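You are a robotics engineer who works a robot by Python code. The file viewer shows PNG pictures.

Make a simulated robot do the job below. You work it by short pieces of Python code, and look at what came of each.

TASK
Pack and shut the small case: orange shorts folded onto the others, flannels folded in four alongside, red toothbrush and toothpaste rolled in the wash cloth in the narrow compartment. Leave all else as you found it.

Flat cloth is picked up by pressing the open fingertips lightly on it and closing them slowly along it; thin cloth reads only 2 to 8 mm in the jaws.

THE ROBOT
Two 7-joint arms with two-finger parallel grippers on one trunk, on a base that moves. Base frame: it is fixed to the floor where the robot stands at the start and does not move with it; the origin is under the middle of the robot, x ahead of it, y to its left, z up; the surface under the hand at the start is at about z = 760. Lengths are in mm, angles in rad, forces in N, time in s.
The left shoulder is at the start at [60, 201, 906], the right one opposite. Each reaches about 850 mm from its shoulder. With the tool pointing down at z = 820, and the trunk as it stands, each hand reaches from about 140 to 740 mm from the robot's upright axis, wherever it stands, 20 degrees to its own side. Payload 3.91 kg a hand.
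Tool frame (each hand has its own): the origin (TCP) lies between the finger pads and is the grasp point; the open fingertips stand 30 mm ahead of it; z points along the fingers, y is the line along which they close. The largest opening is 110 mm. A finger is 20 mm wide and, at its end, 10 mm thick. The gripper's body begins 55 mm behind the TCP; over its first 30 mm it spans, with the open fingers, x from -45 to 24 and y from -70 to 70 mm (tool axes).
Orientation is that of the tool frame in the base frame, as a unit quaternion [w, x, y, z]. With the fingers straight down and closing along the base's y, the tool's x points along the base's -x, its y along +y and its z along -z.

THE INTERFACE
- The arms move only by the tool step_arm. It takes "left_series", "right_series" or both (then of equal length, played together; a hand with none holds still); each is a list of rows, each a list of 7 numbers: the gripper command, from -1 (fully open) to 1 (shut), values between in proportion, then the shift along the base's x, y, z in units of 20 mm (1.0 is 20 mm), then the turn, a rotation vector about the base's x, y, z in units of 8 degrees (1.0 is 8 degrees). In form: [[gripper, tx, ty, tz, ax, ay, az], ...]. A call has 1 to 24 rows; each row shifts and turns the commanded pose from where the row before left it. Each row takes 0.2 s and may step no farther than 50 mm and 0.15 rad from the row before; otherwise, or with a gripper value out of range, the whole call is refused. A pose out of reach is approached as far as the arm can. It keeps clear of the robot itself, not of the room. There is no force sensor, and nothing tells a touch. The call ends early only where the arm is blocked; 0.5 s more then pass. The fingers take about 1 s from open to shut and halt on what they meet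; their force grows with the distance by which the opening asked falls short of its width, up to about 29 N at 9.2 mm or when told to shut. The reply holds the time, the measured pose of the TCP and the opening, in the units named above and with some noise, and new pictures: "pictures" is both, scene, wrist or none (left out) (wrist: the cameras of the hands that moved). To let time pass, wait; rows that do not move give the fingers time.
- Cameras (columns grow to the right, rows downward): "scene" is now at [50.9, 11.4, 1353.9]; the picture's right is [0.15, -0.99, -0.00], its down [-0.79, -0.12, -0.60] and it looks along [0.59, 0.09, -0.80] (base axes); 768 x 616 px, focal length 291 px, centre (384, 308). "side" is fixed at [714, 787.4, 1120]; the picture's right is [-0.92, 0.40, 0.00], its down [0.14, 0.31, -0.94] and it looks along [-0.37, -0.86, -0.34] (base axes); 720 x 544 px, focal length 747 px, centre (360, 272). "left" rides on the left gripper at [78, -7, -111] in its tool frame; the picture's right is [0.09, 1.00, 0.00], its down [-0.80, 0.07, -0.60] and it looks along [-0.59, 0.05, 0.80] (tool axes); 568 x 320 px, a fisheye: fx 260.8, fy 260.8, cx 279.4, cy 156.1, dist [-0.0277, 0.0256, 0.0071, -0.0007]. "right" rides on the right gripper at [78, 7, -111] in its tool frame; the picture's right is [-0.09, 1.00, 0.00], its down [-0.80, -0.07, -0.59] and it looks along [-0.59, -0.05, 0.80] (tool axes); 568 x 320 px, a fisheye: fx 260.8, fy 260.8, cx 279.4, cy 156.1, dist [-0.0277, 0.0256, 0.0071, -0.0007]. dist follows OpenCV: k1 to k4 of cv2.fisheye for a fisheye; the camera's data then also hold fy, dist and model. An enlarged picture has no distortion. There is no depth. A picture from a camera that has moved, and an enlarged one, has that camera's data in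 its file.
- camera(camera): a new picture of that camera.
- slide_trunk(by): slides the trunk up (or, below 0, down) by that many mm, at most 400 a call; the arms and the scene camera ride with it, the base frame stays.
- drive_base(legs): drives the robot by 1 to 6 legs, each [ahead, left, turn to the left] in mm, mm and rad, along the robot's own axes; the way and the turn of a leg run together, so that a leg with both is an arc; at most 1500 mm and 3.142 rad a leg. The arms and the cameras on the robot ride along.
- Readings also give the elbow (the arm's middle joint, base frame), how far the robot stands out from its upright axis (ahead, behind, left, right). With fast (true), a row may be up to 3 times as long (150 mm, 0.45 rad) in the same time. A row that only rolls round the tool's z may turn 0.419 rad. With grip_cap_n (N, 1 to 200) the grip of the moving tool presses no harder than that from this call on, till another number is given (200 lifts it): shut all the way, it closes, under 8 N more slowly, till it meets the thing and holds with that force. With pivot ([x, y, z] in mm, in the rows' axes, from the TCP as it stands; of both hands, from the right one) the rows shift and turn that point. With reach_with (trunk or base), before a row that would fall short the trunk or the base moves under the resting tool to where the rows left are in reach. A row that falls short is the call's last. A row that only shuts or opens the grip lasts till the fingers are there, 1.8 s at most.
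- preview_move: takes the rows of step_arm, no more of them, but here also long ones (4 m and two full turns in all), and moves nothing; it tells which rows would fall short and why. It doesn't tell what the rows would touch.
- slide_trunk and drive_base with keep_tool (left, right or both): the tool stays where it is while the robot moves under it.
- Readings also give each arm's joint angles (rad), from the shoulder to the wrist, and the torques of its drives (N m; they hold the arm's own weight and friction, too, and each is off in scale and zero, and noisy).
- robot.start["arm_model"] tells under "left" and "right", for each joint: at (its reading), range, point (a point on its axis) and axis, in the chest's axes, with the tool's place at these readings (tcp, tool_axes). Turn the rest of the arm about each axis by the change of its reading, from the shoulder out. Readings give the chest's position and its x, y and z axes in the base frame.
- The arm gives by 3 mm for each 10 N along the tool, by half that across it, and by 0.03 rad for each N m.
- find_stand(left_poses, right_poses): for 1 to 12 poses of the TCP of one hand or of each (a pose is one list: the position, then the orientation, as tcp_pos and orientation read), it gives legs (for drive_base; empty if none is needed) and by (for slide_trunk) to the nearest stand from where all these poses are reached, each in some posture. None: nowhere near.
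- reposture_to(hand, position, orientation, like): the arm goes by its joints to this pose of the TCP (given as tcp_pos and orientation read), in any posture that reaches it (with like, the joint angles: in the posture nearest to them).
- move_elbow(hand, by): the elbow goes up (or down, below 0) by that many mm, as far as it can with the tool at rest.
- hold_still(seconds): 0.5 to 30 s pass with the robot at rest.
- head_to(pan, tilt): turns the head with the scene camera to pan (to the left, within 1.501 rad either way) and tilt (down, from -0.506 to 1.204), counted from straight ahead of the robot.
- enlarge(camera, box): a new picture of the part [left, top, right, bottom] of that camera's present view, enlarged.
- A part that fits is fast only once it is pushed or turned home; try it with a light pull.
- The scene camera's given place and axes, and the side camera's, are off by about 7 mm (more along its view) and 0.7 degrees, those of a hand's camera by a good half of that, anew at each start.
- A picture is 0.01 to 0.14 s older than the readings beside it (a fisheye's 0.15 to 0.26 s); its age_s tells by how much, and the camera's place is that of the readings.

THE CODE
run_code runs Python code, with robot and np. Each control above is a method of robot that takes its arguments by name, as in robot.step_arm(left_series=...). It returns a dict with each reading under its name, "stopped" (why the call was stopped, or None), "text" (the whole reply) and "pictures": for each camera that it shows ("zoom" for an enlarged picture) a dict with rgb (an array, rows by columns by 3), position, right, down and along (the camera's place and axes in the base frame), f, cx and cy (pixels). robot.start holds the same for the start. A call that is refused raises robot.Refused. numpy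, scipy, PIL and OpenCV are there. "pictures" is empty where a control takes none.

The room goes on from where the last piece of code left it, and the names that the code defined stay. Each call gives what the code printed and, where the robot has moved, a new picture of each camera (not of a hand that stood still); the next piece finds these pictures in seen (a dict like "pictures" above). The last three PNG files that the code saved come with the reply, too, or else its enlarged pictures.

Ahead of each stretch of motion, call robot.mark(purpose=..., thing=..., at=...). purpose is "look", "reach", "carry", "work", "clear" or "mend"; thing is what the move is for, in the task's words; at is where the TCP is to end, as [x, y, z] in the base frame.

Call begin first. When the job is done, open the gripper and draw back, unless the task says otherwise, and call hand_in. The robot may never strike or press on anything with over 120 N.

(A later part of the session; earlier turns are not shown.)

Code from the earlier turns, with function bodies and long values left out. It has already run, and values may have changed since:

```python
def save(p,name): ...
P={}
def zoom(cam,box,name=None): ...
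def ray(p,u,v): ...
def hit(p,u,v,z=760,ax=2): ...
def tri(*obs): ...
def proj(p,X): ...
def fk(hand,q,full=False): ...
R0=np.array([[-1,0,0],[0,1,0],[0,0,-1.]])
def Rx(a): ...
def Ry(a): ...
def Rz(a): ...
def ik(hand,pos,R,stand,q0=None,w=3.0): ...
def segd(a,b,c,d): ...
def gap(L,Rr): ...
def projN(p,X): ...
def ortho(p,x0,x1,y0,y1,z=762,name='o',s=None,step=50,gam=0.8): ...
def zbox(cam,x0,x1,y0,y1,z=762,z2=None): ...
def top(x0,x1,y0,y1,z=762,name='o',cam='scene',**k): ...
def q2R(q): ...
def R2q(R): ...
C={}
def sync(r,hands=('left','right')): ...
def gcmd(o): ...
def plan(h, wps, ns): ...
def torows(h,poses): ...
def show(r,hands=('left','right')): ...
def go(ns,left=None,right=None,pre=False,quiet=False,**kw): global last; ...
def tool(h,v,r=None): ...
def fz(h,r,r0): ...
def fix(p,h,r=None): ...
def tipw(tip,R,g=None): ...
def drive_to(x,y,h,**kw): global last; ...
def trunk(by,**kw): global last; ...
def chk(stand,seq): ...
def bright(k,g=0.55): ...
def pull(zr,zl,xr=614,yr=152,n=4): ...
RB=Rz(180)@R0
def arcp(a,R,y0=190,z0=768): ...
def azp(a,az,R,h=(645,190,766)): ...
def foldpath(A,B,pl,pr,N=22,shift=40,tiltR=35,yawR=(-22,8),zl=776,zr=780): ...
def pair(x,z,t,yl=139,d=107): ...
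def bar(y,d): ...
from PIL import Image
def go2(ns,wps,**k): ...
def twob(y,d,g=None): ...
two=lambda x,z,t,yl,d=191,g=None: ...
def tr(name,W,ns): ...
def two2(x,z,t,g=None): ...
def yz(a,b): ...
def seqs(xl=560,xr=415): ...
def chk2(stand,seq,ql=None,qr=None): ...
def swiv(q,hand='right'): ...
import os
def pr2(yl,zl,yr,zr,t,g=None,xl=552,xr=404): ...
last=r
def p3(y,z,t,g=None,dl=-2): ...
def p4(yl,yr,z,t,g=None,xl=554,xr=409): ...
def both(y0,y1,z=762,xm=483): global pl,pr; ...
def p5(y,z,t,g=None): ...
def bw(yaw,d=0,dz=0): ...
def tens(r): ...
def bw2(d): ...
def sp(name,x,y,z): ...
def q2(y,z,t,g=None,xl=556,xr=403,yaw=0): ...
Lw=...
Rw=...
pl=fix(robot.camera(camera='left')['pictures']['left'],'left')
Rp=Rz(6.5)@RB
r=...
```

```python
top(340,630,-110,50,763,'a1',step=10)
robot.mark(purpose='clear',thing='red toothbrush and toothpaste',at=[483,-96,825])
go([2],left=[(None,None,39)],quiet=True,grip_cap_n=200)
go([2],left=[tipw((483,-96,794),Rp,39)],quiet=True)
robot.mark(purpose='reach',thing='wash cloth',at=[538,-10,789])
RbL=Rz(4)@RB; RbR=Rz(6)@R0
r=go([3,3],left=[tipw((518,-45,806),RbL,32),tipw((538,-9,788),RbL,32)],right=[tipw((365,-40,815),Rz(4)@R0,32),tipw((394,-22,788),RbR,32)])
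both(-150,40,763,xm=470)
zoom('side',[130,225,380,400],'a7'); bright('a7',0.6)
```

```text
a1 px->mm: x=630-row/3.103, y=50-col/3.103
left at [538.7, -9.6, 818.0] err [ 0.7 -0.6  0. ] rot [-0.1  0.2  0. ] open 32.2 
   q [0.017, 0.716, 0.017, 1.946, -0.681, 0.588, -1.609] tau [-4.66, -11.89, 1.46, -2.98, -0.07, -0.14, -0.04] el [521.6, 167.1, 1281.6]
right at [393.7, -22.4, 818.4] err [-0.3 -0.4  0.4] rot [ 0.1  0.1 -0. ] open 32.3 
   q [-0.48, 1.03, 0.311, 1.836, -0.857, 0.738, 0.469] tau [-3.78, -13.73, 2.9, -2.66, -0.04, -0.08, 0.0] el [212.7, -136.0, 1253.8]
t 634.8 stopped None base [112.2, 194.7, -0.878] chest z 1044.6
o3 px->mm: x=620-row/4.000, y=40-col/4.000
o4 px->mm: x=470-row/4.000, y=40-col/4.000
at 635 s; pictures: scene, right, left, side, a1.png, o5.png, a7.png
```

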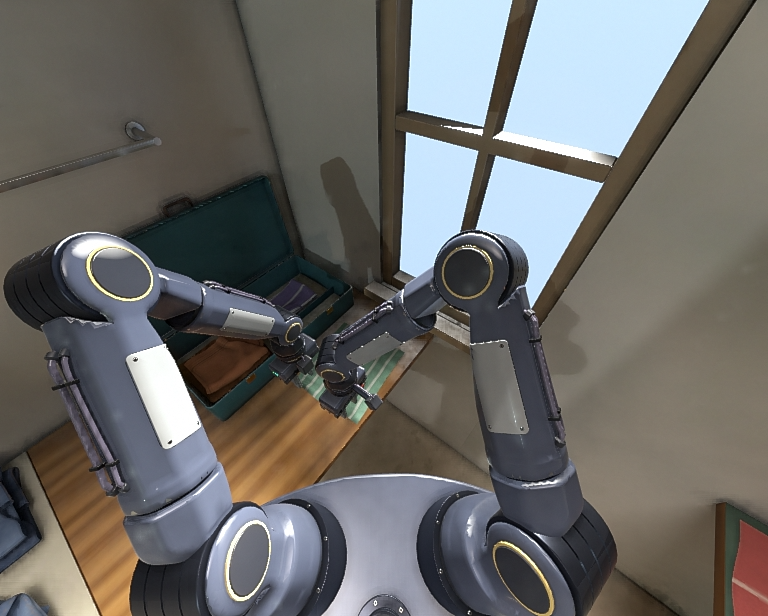

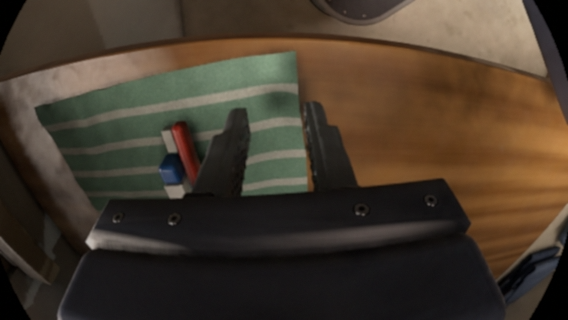

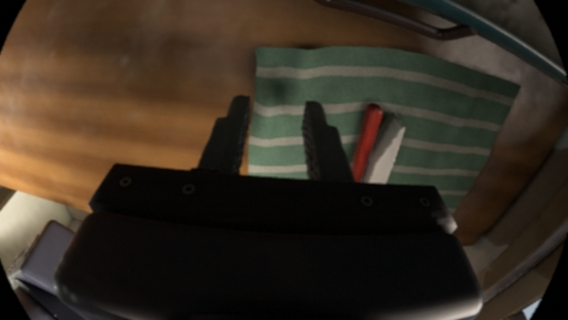

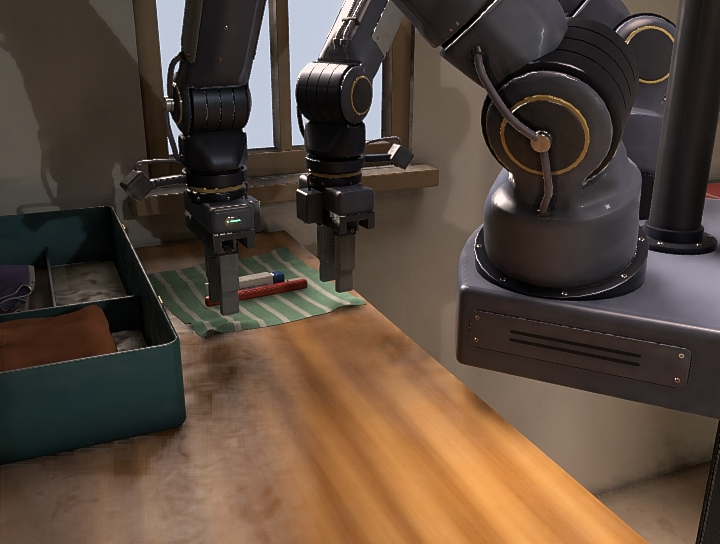

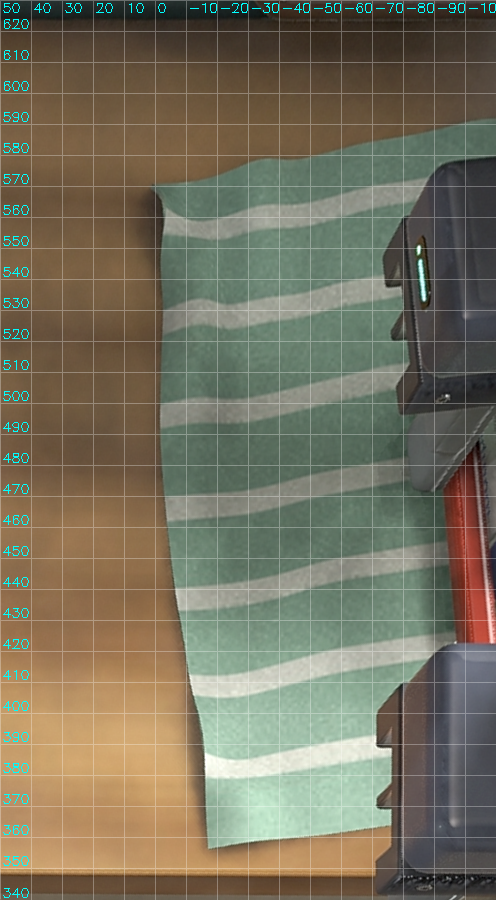

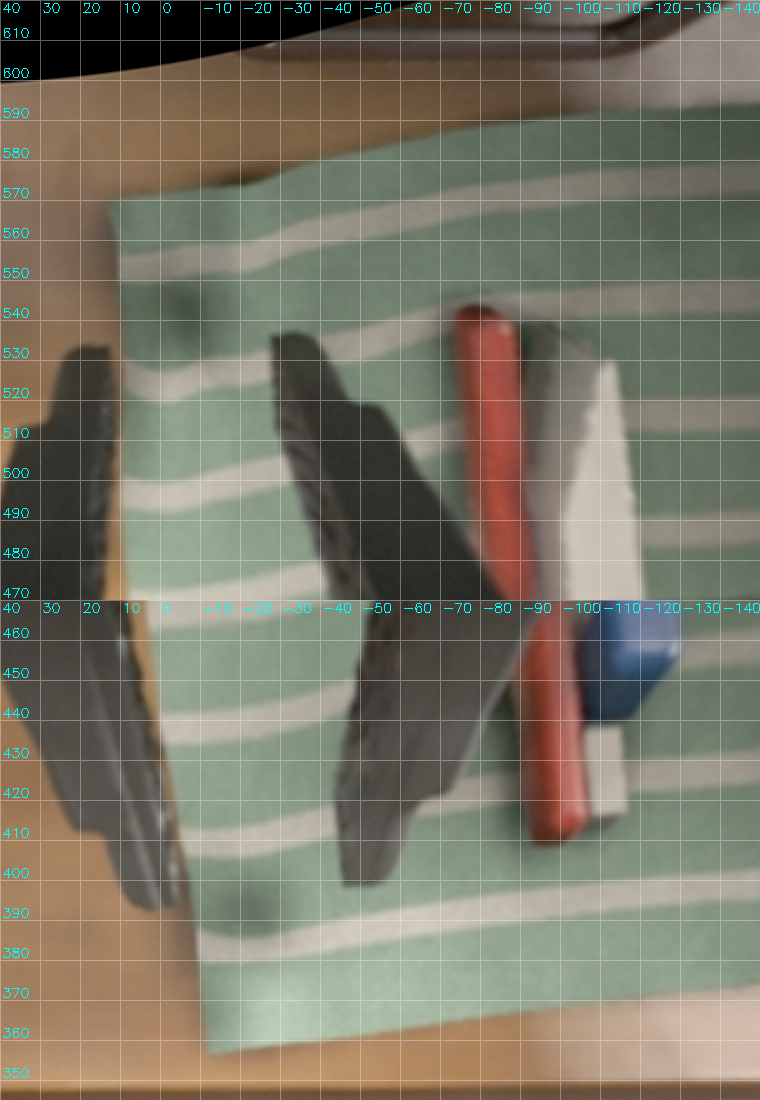

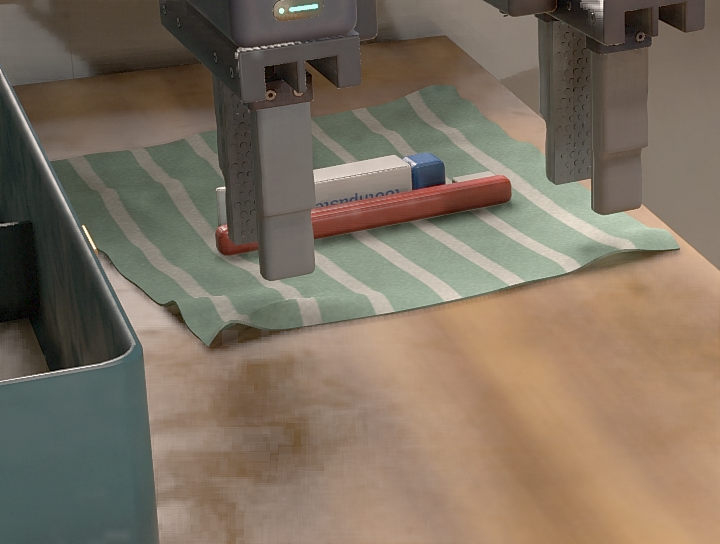

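```python
r0=last
r=go([2,2],left=[tipw((538,-10.5,770),RbL,32),tipw((538,-10.5,759.0),RbL,32)],right=[tipw((394,-24,770),RbR,32),tipw((394,-24,758.8),RbR,32)],quiet=True)
print(fz('left',r,r0),fz('right',r,r0),r['left_tcp_pos'],r['right_tcp_pos'])
zoom('left',[200,40,360,170],'z2'); zoom('right',[200,40,360,170],'z3')
Image.fromarray((255*(np.hstack([P['z2']['rgb'],P['z3']['rgb']])/255.)**.7).astype('u1')).save('z2.png'); os.remove('z3.png')
```

```text
[-0.1 -0.4 -7.5] [-0.2  0.5 -7.5] [537.9, -11.2, 791.6] [392.7, -25.7, 791.8]
at 636 s; pictures: scene, right, left, side, z2.png
```

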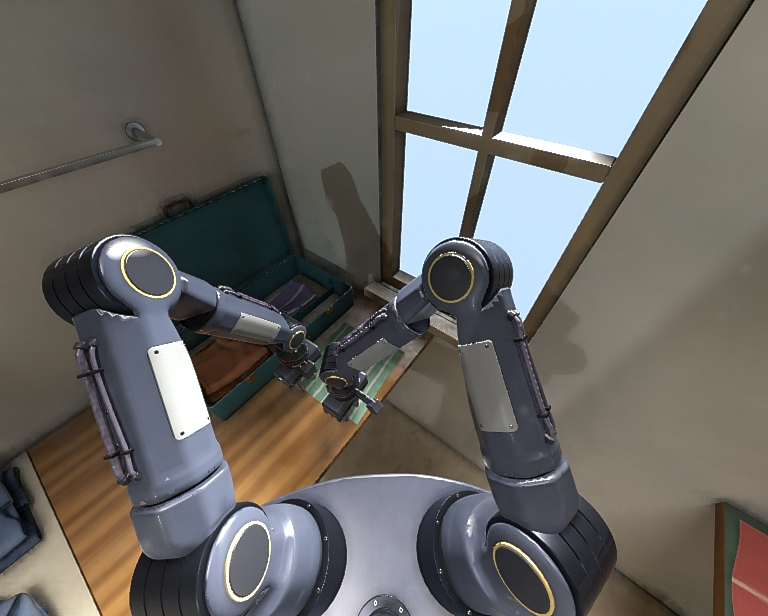

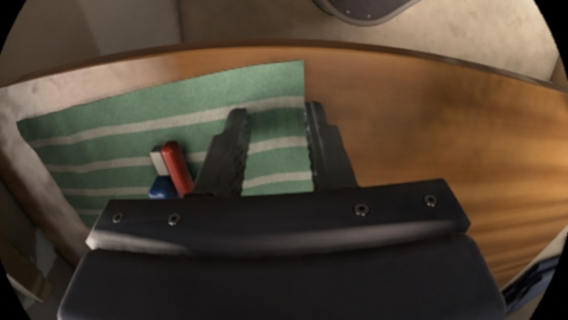

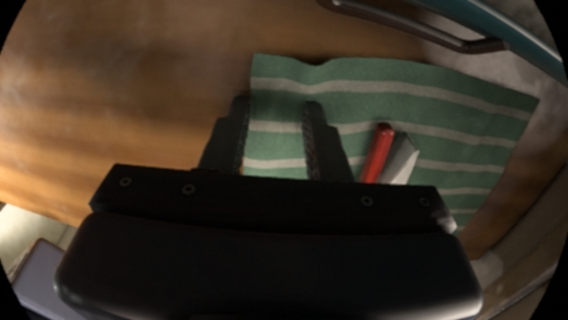

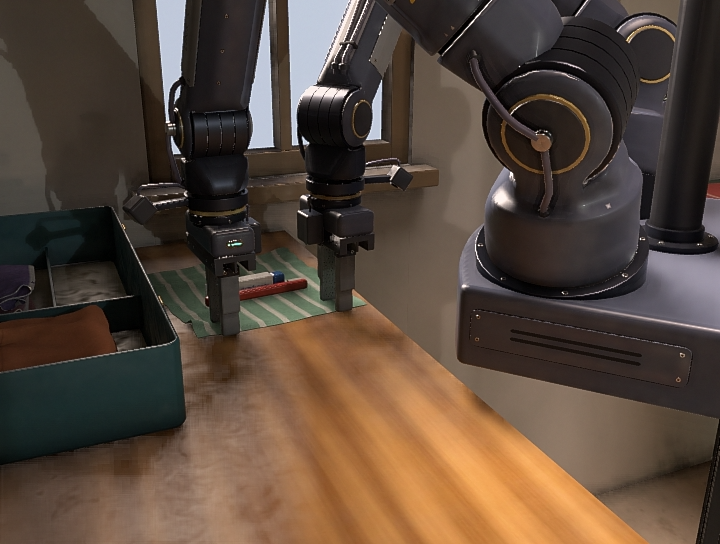

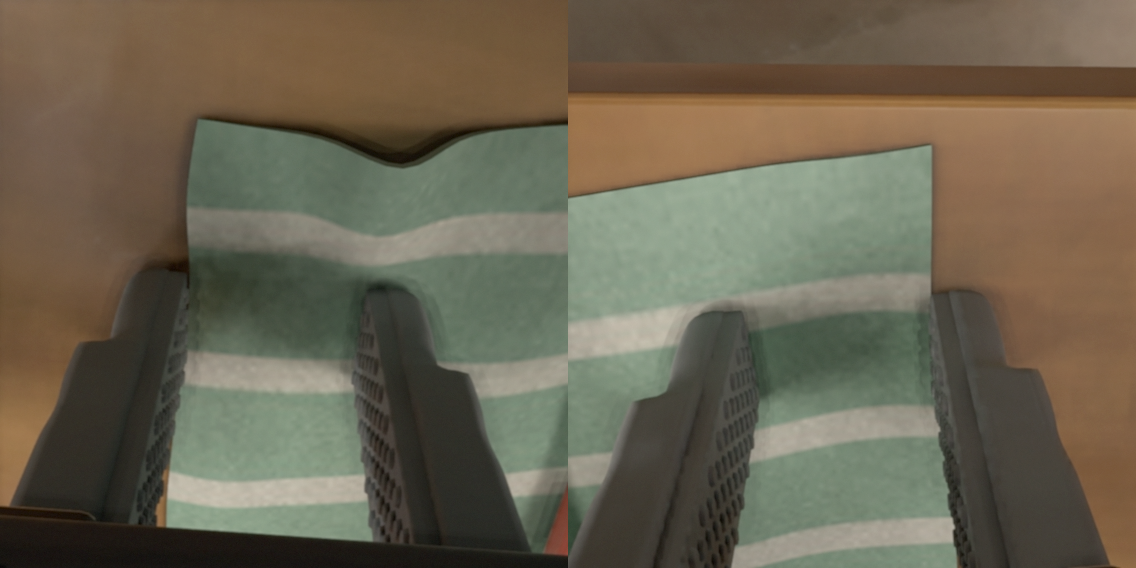

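```python
pL=C['left'][0].copy(); pR=C['right'][0].copy()
r=go([6,1],left=[(pL+[0.4,-7,0],None,0),(None,None,0)],right=[(pR+[0.7,-7,0.3],None,0),(None,None,0)])
if r['left_opening']>1 and r['right_opening']>1:
    robot.mark(purpose='work',thing='wash cloth',at=[403,-122,822])
    r=go2([2,2],[(tipw((539,-22,772),RbL),tipw((395,-35,772),RbR)),(tipw((541,-36,788),Rx(4)@RbL),tipw((397,-49,788),Rx(4)@RbR))])
both(-150,40,768,xm=470)
zoom('side',[130,225,380,400],'a7'); bright('a7',0.6)
```

```text
left at [537.5, -19.5, 791.4] err [-0.9 -2.   2.4] rot [-0.   0.2  0. ] open 6.9 
   q [-0.007, 0.805, -0.026, 1.906, -0.684, 0.532, -1.595] tau [-3.37, -10.65, 0.48, -2.21, -0.08, -0.15, -0.05] el [524.8, 142.1, 1267.4]
right at [393.7, -31.6, 790.8] err [-1.  -0.6  1.7] rot [ 0.2  0.  -0.3] open 2.0 
   q [-0.469, 1.091, 0.267, 1.817, -0.894, 0.684, 0.468] tau [-3.63, -11.44, 1.91, -1.48, 0.14, 0.09, 0.0] el [225.3, -139.3, 1239.4]
t 642.8 stopped None base [112.2, 194.7, -0.878] chest z 1044.1
left at [539.9, -37.6, 818.6] err [-1.1  0.5  0.7] rot [0.1 0.  0. ] open 2.0 
   q [-0.049, 0.796, 0.014, 1.808, -0.63, 0.724, -1.611] tau [-4.13, -12.92, 1.57, -3.85, -0.03, -0.09, -0.1] el [518.3, 141.1, 1273.4]
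right at [394.4, -52.3, 818.0] err [-2.6 -1.2  0.1] rot [ 0.1  0.1 -0.3] open 2.0 
   q [-0.353, 1.026, 0.347, 1.798, -0.808, 0.757, 0.314] tau [-4.93, -13.63, 3.12, -2.66, 0.03, 0.01, 0.03] el [197.8, -166.8, 1243.4]
t 644.1 stopped None base [112.2, 194.7, -0.878] chest z 1044.9
o3 px->mm: x=620-row/4.000, y=40-col/4.000
o4 px->mm: x=470-row/4.000, y=40-col/4.000
at 646 s; pictures: scene, right, left, side, o5.png, a7.png
```

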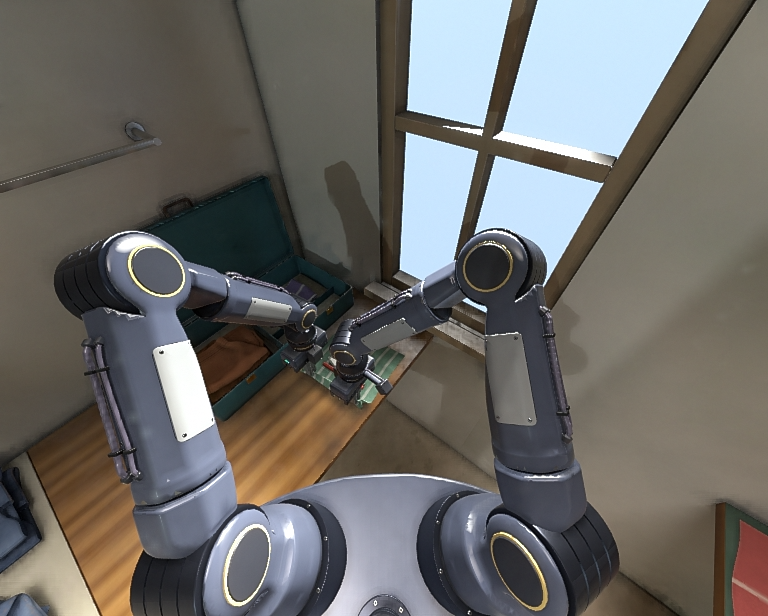

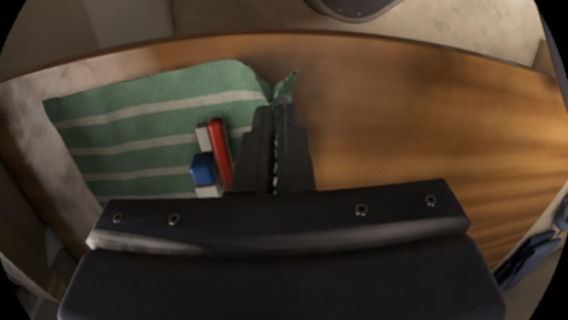

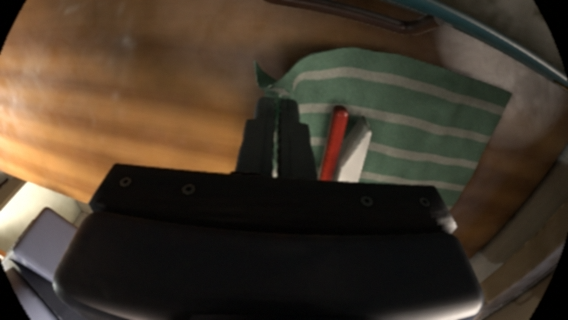

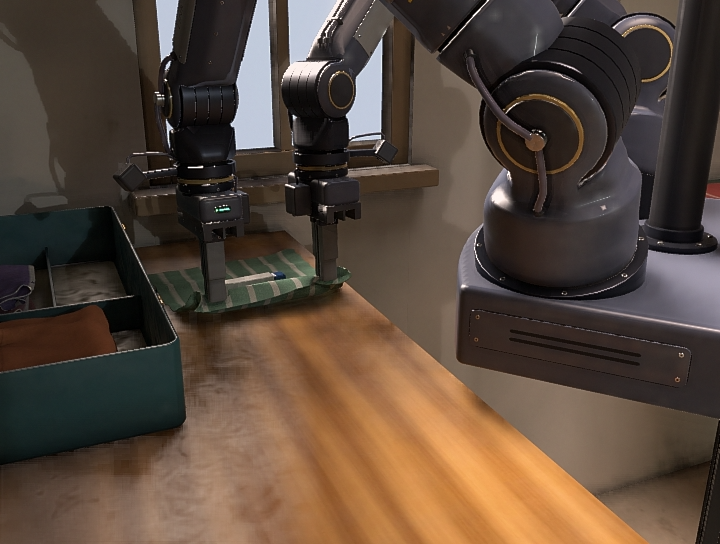

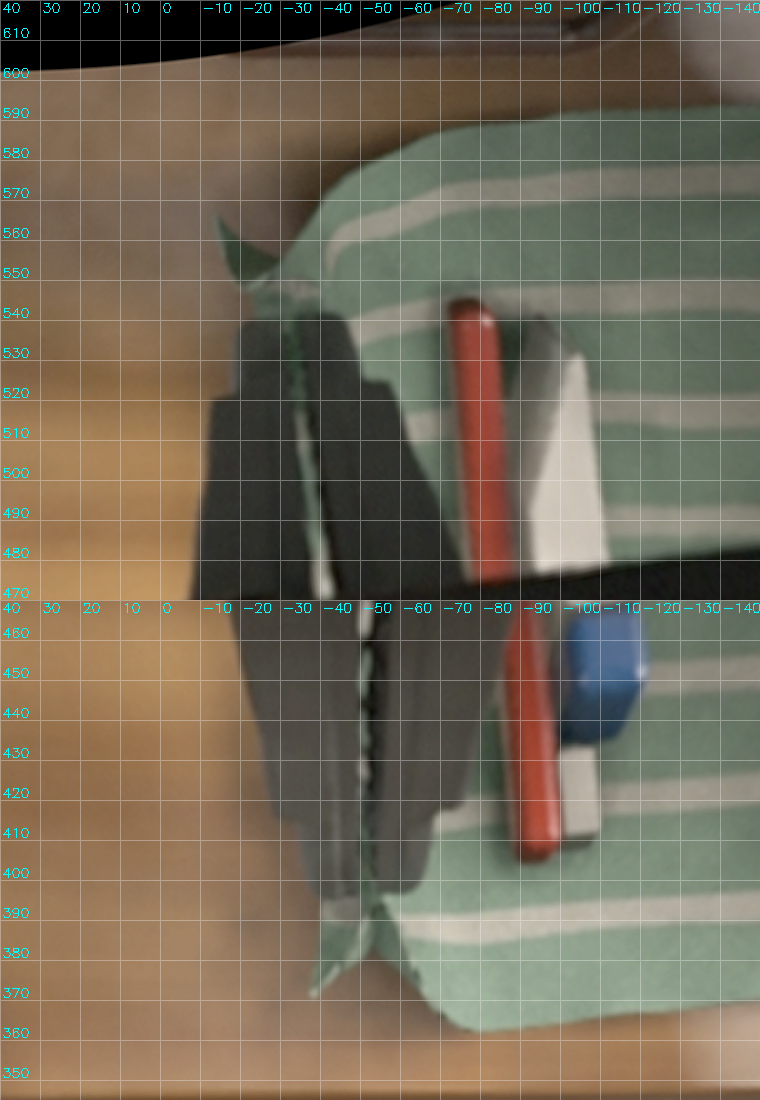

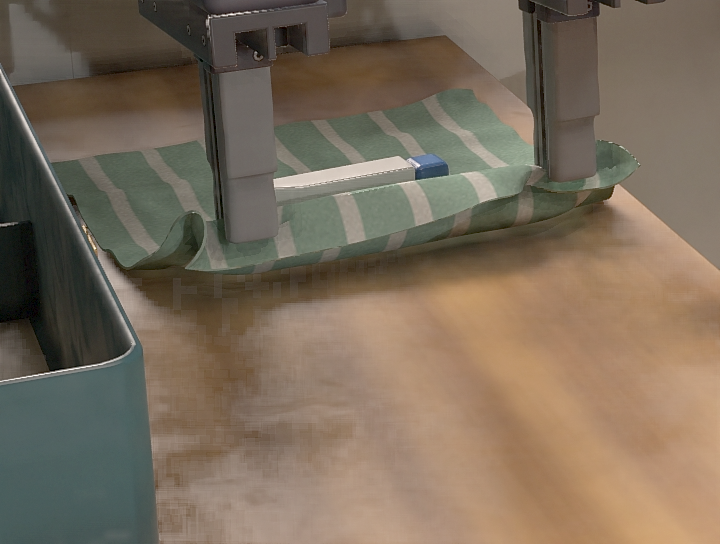

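```python
RbL=Rz(5)@RB; RbR=Rz(5)@R0
def f1(d,z,t,g=None,xl=552,xr=405,dz=0): return tipw((xl,-77+d,z),Rx(t)@RbL,g),tipw((xr,-89.5+d,z+dz),Rx(t)@RbR,g)
W=[f1(24,800,8,xl=544,xr=399),f1(3,806,14,xl=547,xr=401),f1(-16,803,20,xl=550,xr=403),f1(-31,796,25)]
go2([2,2,2,2],W,pre=True)
r=go2([2,2,2,2],W); print(r['stands out'])
zoom('side',[130,225,380,400],'a7'); bright('a7',0.6)
zoom('scene',[290,315,410,411],'z1'); bright('z1',0.8)
zl=fix(zoom('left',[200,15,360,135],'z3'),'left'); zr=fix(zoom('right',[195,30,355,150],'z4'),'right')
Image.fromarray((255*(np.hstack([P['z3']['rgb'],P['z4']['rgb']])/255.)**0.6).astype('u1')).save('z3.png'); os.remove('z4.png')
```

```text
left max step 12.5 mm 0.052 rad
right max step 12.5 mm 0.052 rad
every row is in reach
left at [551.6, -120.6, 823.6] err [-0.4  0.1  0.4] rot [ 0.1 -0.1  0.1] open 2.2 
   q [-0.188, 1.15, 0.014, 1.173, -0.539, 1.368, -1.658] tau [-5.64, -17.59, 0.83, -4.71, -0.36, 0.4, -0.06] el [498.0, 41.7, 1193.6]
right at [404.7, -134.2, 824.1] err [-0.3 -1.   0.9] rot [ 0.3 -0.1  0.1] open 2.0 
   q [0.075, 1.127, 0.572, 1.529, -0.564, 1.011, -0.208] tau [-5.49, -15.08, 4.61, -2.56, 0.45, 0.35, 0.02] el [138.7, -259.2, 1173.8]
t 651.6 stopped None base [112.2, 194.7, -0.878] chest z 1045.0
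[650.0, 287.0, 287.0, 349.0]
at 652 s; pictures: scene, right, left, side, a7.png, z1.png, z3.png
```

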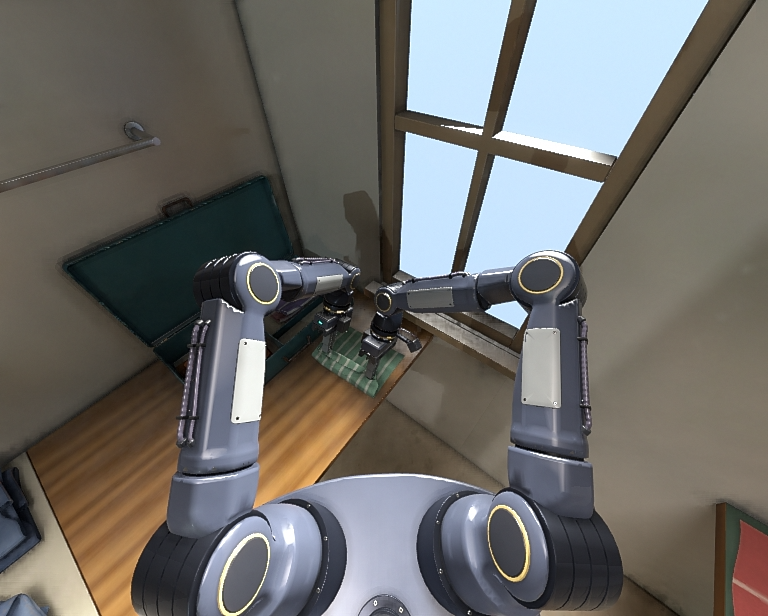

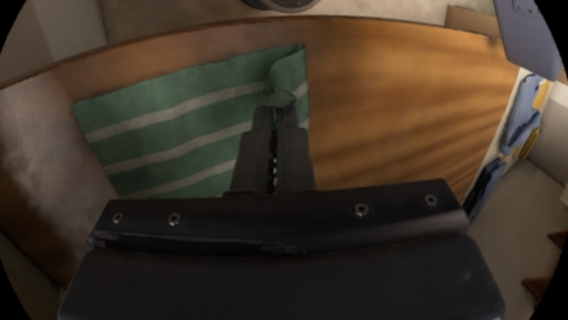

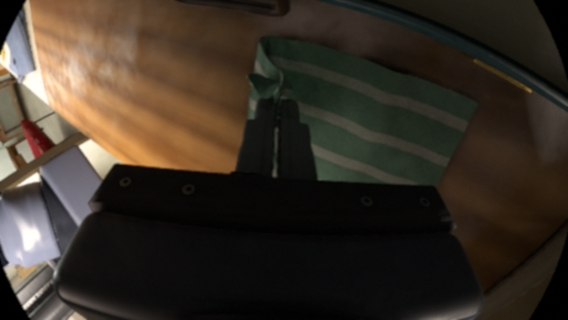

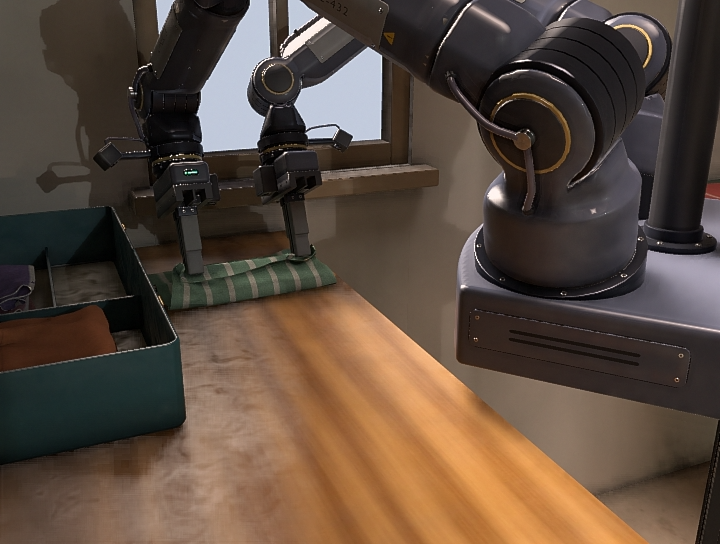

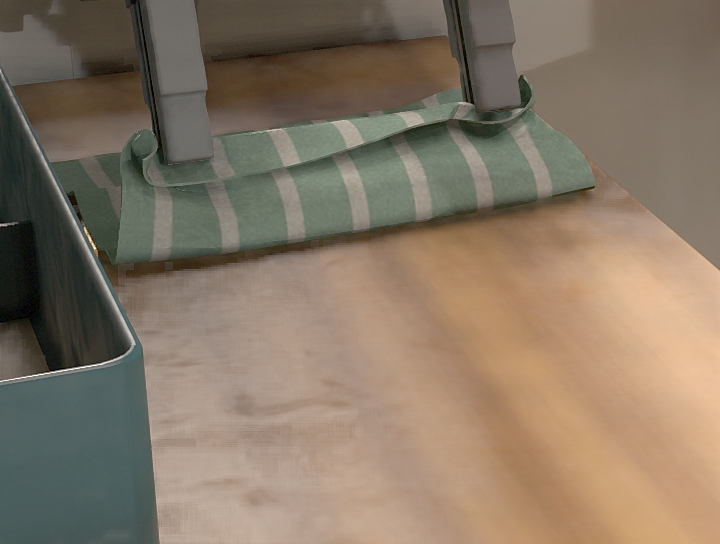

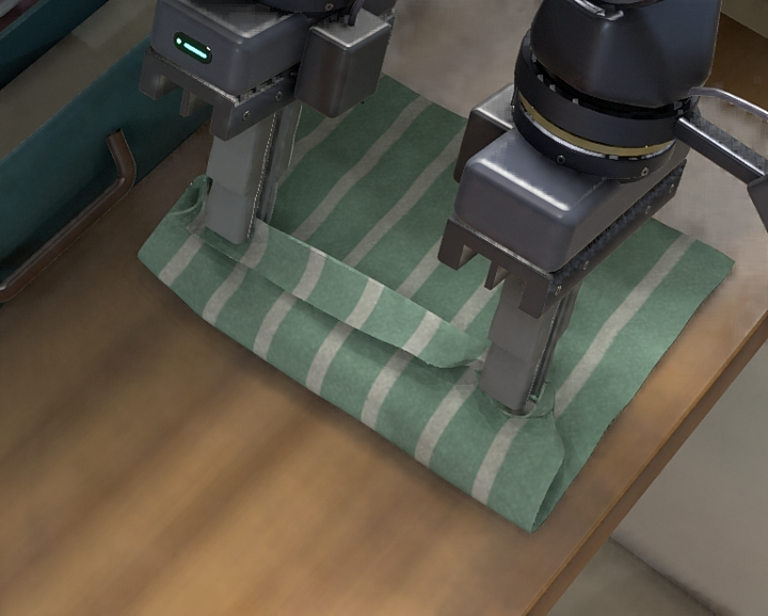

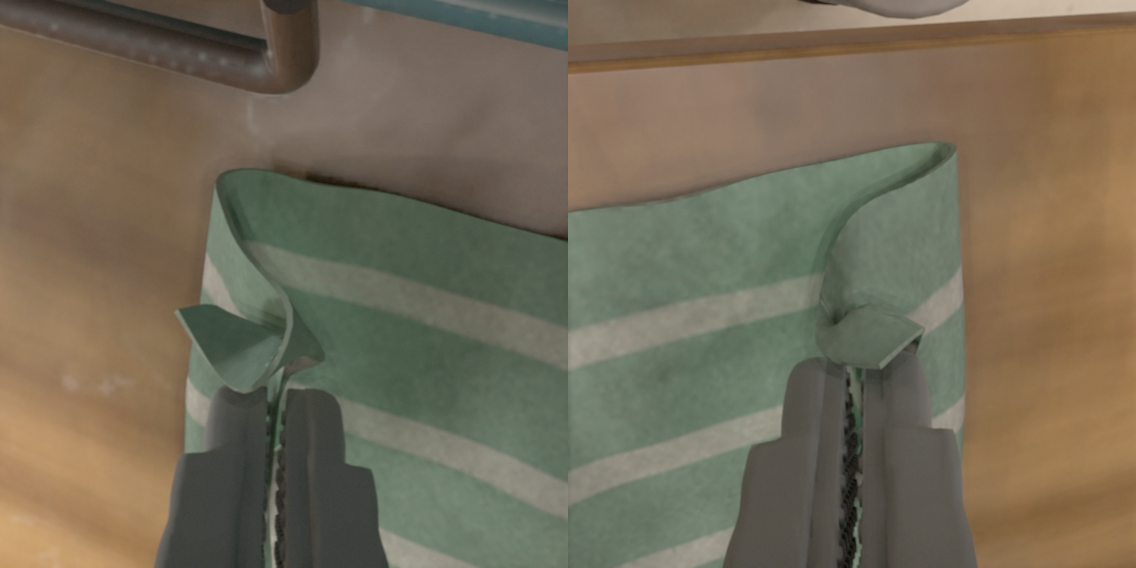

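```python
print('far fold',tri(('z1',137,257),(zl,217,183)),'near fold',tri(('z1',533,533),(zr,388,147)))
print('fold line',[hit('z1',*uv,768).round(0) for uv in [(205,320),(262,357),(312,395),(368,430),(420,463),(480,502)]])
print('side bottom',[hit('a7',*uv,763).round(0) for uv in [(160,258),(232,251),(297,243),(362,231),(423,219),(487,207),(545,196)]])
print('right edge',hit('z1',735,262,762),hit('z1',385,75,762))
```

```text
far fold (array([585.5, -81.2, 781.9]), [3.0, 3.0]) near fold (array([364.6, -91.7, 774.6]), [0.8, 0.8])
fold line [array([544., -83., 768.]), array([510., -85., 768.]), array([480., -85., 768.]), array([450., -87., 768.]), array([423., -89., 768.]), array([392., -91., 768.])]
side bottom [array([575., -79., 763.]), array([544., -74., 763.]), array([516., -72., 763.]), array([487., -74., 763.]), array([458., -77., 763.]), array([427., -80., 763.]), array([397., -83., 763.])]
right edge [ 374.6 -253.3  762. ] [ 574.2 -237.3  762. ]
at 652 s; pictures: none, as the robot has not moved
```

```python
W=[f1(-44,791,25,30),f1(-60,786,24,32,xl=553,xr=406),f1(-76,781,20,32,xl=555,xr=407),f1(-106,792,10,32,xl=558,xr=409),f1(-137,792,0,32,xl=560,xr=411)]
go2([3,2,2,2,3],W,pre=True)
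robot.mark(purpose='reach',thing='wash cloth',at=[411,-227,789])
r=go2([3,2,2,2,3],W); print(r['stands out'])
zoom('side',[130,225,380,400],'a7'); bright('a7',0.6)
zoom('scene',[290,315,410,411],'z1'); bright('z1',0.8)
both(-290,-50,762,xm=485)
```

```text
left max step 14.3 mm 0.087 rad
right max step 14.3 mm 0.087 rad
every row is in reach
left at [559.5, -213.1, 821.7] err [-0.5  0.9 -0.3] rot [0.1 0.1 0. ] open 30.9 
   q [-0.147, 1.138, 0.105, 1.126, -0.525, 1.018, -1.676] tau [-5.89, -18.08, 1.79, -5.05, -0.08, -0.19, -0.1] el [506.6, 47.5, 1195.0]
right at [409.4, -227.9, 821.8] err [-1.6 -1.4 -0.2] rot [-0. -0.  0.] open 32.0 
   q [-0.08, 1.04, 0.349, 1.492, -0.827, 0.937, -0.077] tau [-6.28, -15.98, 3.71, -3.54, 0.08, 0.18, 0.03] el [156.3, -228.6, 1213.5]
t 654.5 stopped None base [112.2, 194.7, -0.878] chest z 1045.0
[659.0, 287.0, 287.0, 310.0]
o3 px->mm: x=620-row/4.000, y=-50-col/4.000
o4 px->mm: x=485-row/4.000, y=-50-col/4.000
at 654 s; pictures: scene, right, left, side, a7.png, z1.png, o5.png
```

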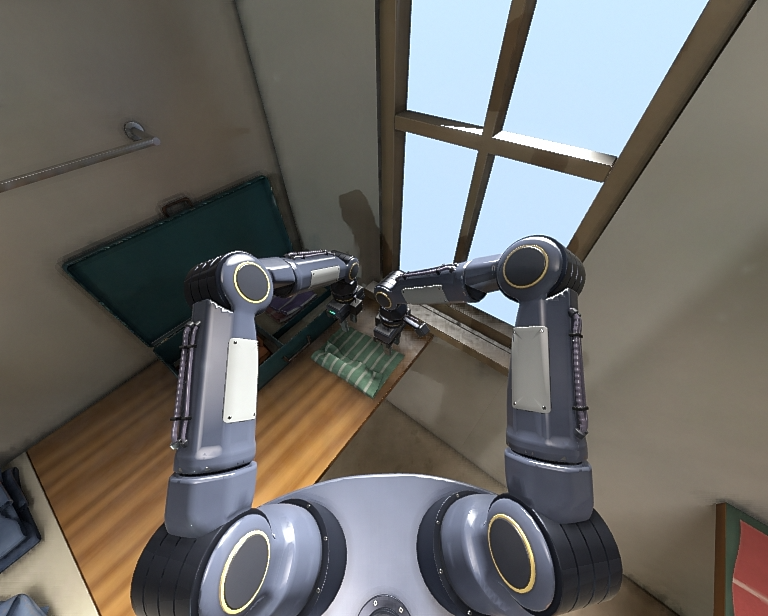

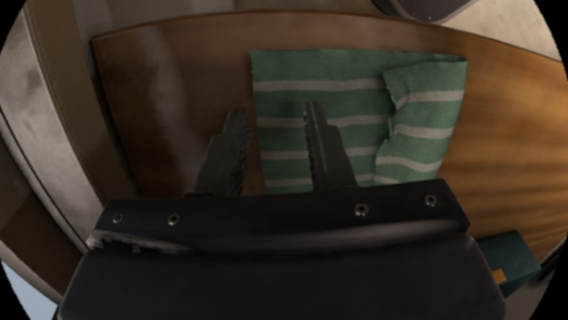

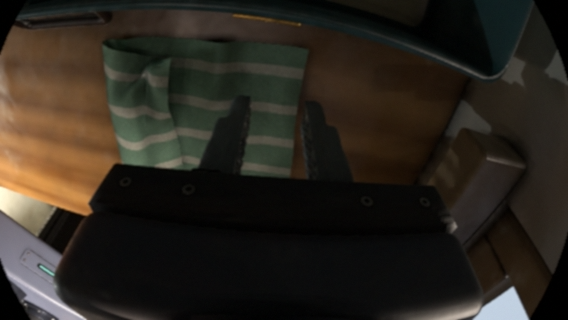

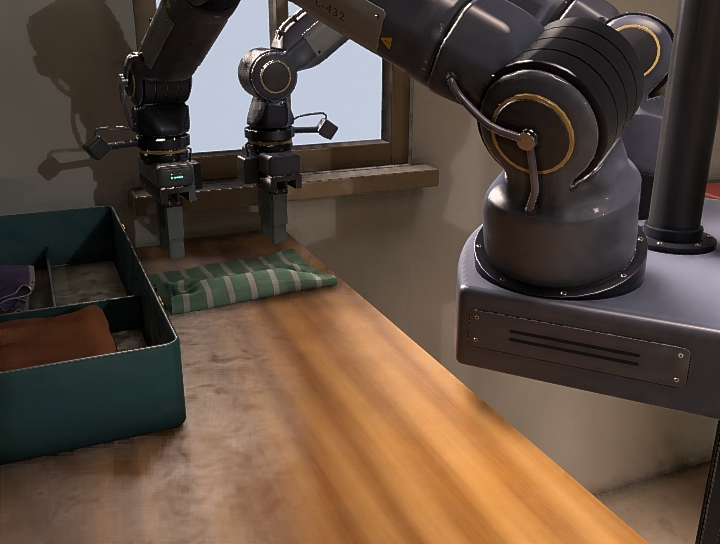

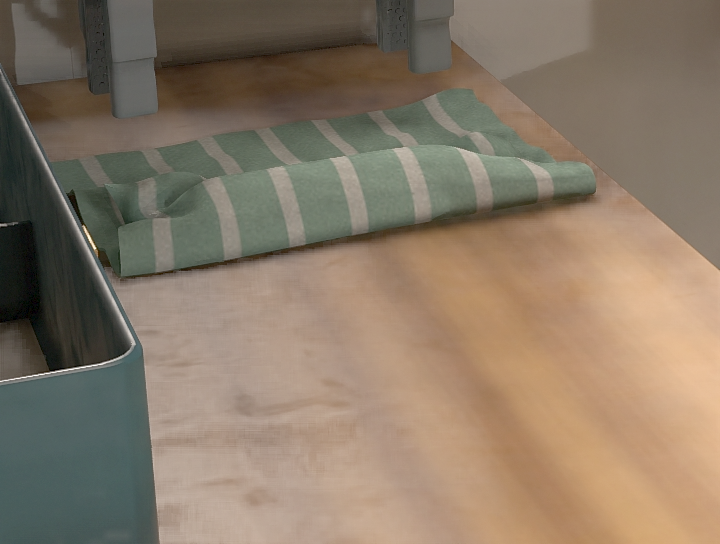

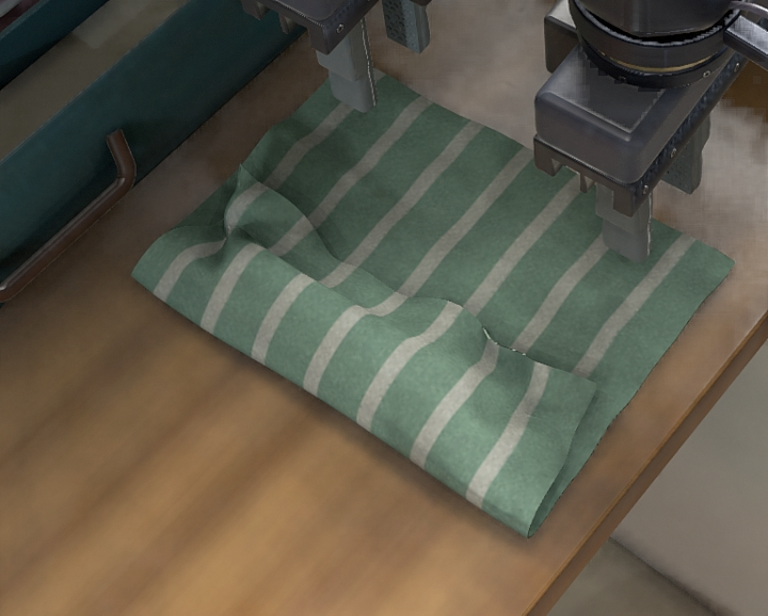

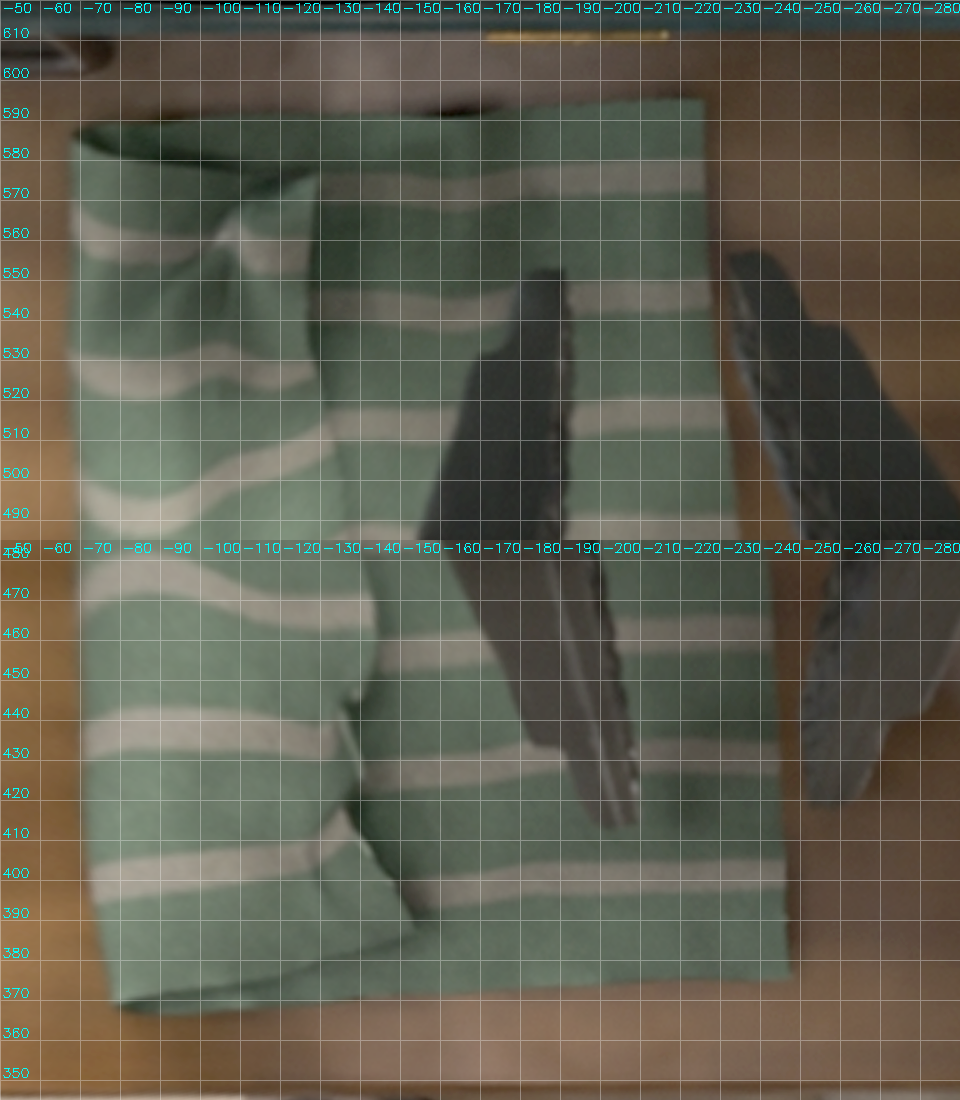

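```python
r0=last
r=go([3,2],left=[tipw((560,-214.5,770),RbL,32),tipw((560,-214.5,759.2),RbL,32)],right=[tipw((411,-228,770),RbR,32),tipw((411,-228,758.8),RbR,32)],quiet=True)
print(fz('left',r,r0),fz('right',r,r0),r['left_tcp_pos'],r['right_tcp_pos'],r['stands out'])
zoom('left',[200,40,360,170],'z2'); zoom('right',[200,40,360,170],'z3')
Image.fromarray((255*(np.hstack([P['z2']['rgb'],P['z3']['rgb']])/255.)**.7).astype('u1')).save('z2.png'); os.remove('z3.png')
```

```text
[ 0.6 -0.8 -4.6] [ 1.9  0.4 -7.6] [559.1, -215.2, 792.0] [410.3, -228.6, 790.5] [659.0, 287.0, 287.0, 308.0]
at 656 s; pictures: scene, right, left, side, z2.png
```

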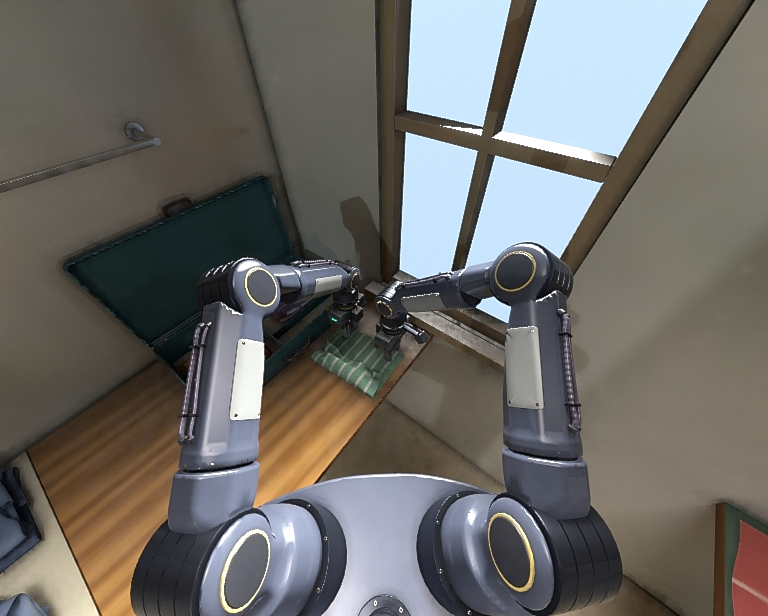

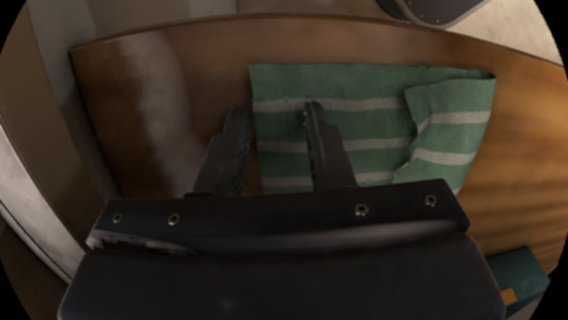

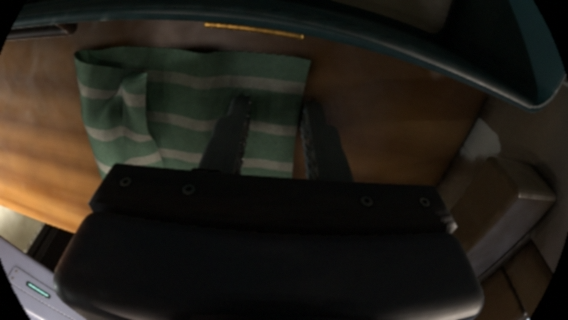

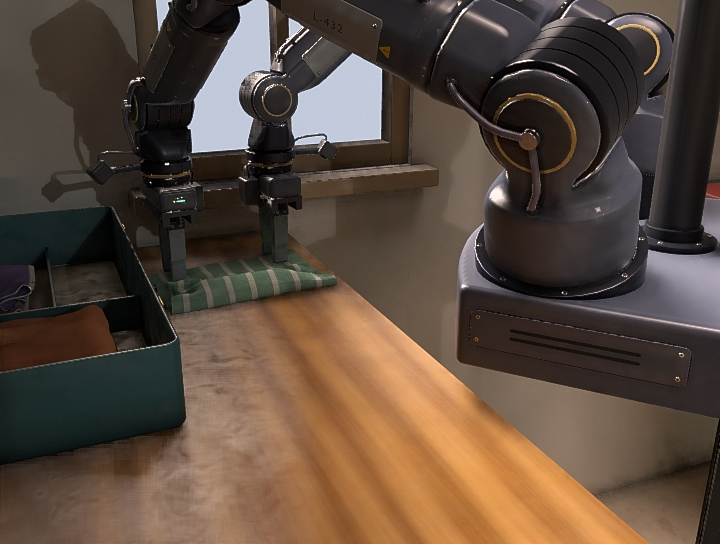

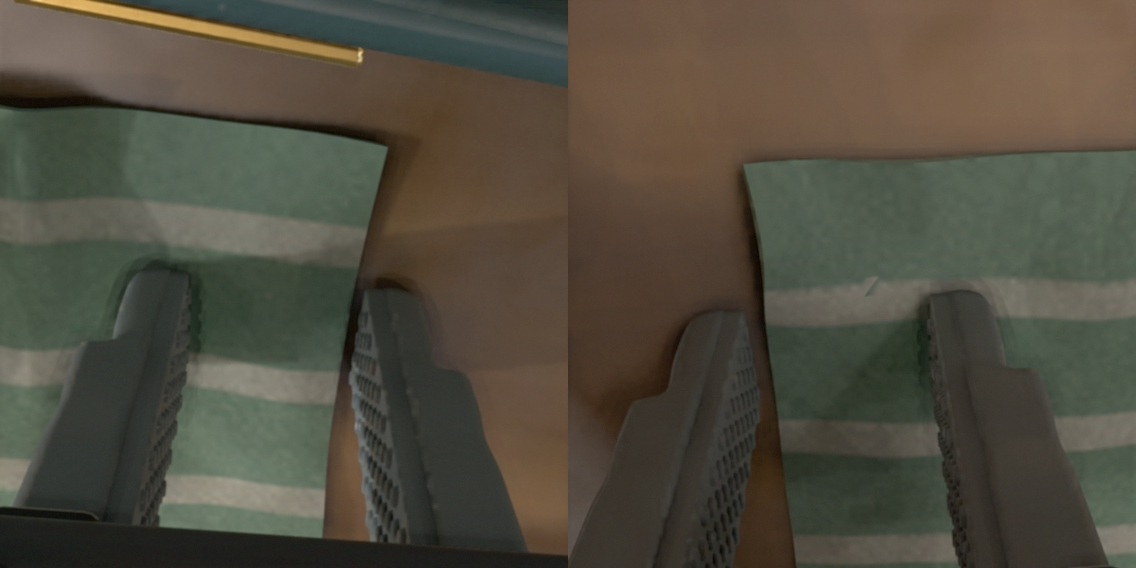

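```python
pL=C['left'][0].copy(); pR=C['right'][0].copy()
r=go([6,1],left=[(pL+[-.5,6,-0.3],None,0),(None,None,0)],right=[(pR+[-.5,6,0],None,0),(None,None,0)])
if r['left_opening']>1 and r['right_opening']>1:
    robot.mark(purpose='work',thing='wash cloth',at=[400,-70,820])
    r=go2([2,2],[(tipw((559,-205,773),RbL),tipw((410,-218,773),RbR)),(tipw((558,-194,794),Rx(-3)@RbL),tipw((409,-207,794),Rx(-3)@RbR))])
both(-290,-50,765,xm=485)
zoom('scene',[290,315,410,411],'z1'); bright('z1',0.8)
zoom('left',[200,40,360,170],'z2'); zoom('right',[200,40,360,170],'z3')
Image.fromarray((255*(np.hstack([P['z2']['rgb'],P['z3']['rgb']])/255.)**.7).astype('u1')).save('z2.png'); os.remove('z3.png')
```

```text
left at [558.8, -208.5, 790.8] err [-0.7  0.   1.9] rot [-0.1 -0.1  0.2] open 2.4 
   q [-0.131, 1.182, 0.091, 1.143, -0.541, 0.948, -1.662] tau [-5.61, -15.82, 1.56, -4.48, -0.07, -0.24, -0.06] el [512.2, 42.6, 1177.9]
right at [410.5, -222.7, 791.2] err [ 0.  -0.7  2.4] rot [ 0.5 -0.1  0. ] open 3.0 
   q [-0.066, 1.107, 0.34, 1.489, -0.874, 0.888, -0.047] tau [-5.29, -12.73, 2.76, -2.59, 0.0, -0.21, -0.02] el [164.2, -233.9, 1195.8]
t 658.7 stopped None base [112.2, 194.7, -0.878] chest z 1045.1
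left at [557.5, -192.8, 823.2] err [-0.5 -0.4 -0.8] rot [ 0.3 -0.2  0.2] open 2.4 
   q [-0.119, 1.052, 0.101, 1.288, -0.541, 0.892, -1.651] tau [-6.03, -16.81, 2.41, -5.05, 0.05, -0.08, -0.09] el [513.4, 68.5, 1216.1]
right at [409.0, -206.0, 824.8] err [ 0.  -0.6  0.8] rot [ 0.3 -0.2  0.2] open 2.4 
   q [-0.138, 1.019, 0.33, 1.567, -0.881, 0.901, 0.035] tau [-5.26, -15.09, 3.97, -3.49, 0.01, 0.12, -0.04] el [162.7, -216.3, 1225.6]
t 660.0 stopped None base [112.2, 194.7, -0.878] chest z 1045.0
o3 px->mm: x=620-row/4.000, y=-50-col/4.000
o4 px->mm: x=485-row/4.000, y=-50-col/4.000
at 660 s; pictures: scene, right, left, side, o5.png, z1.png, z2.png
```

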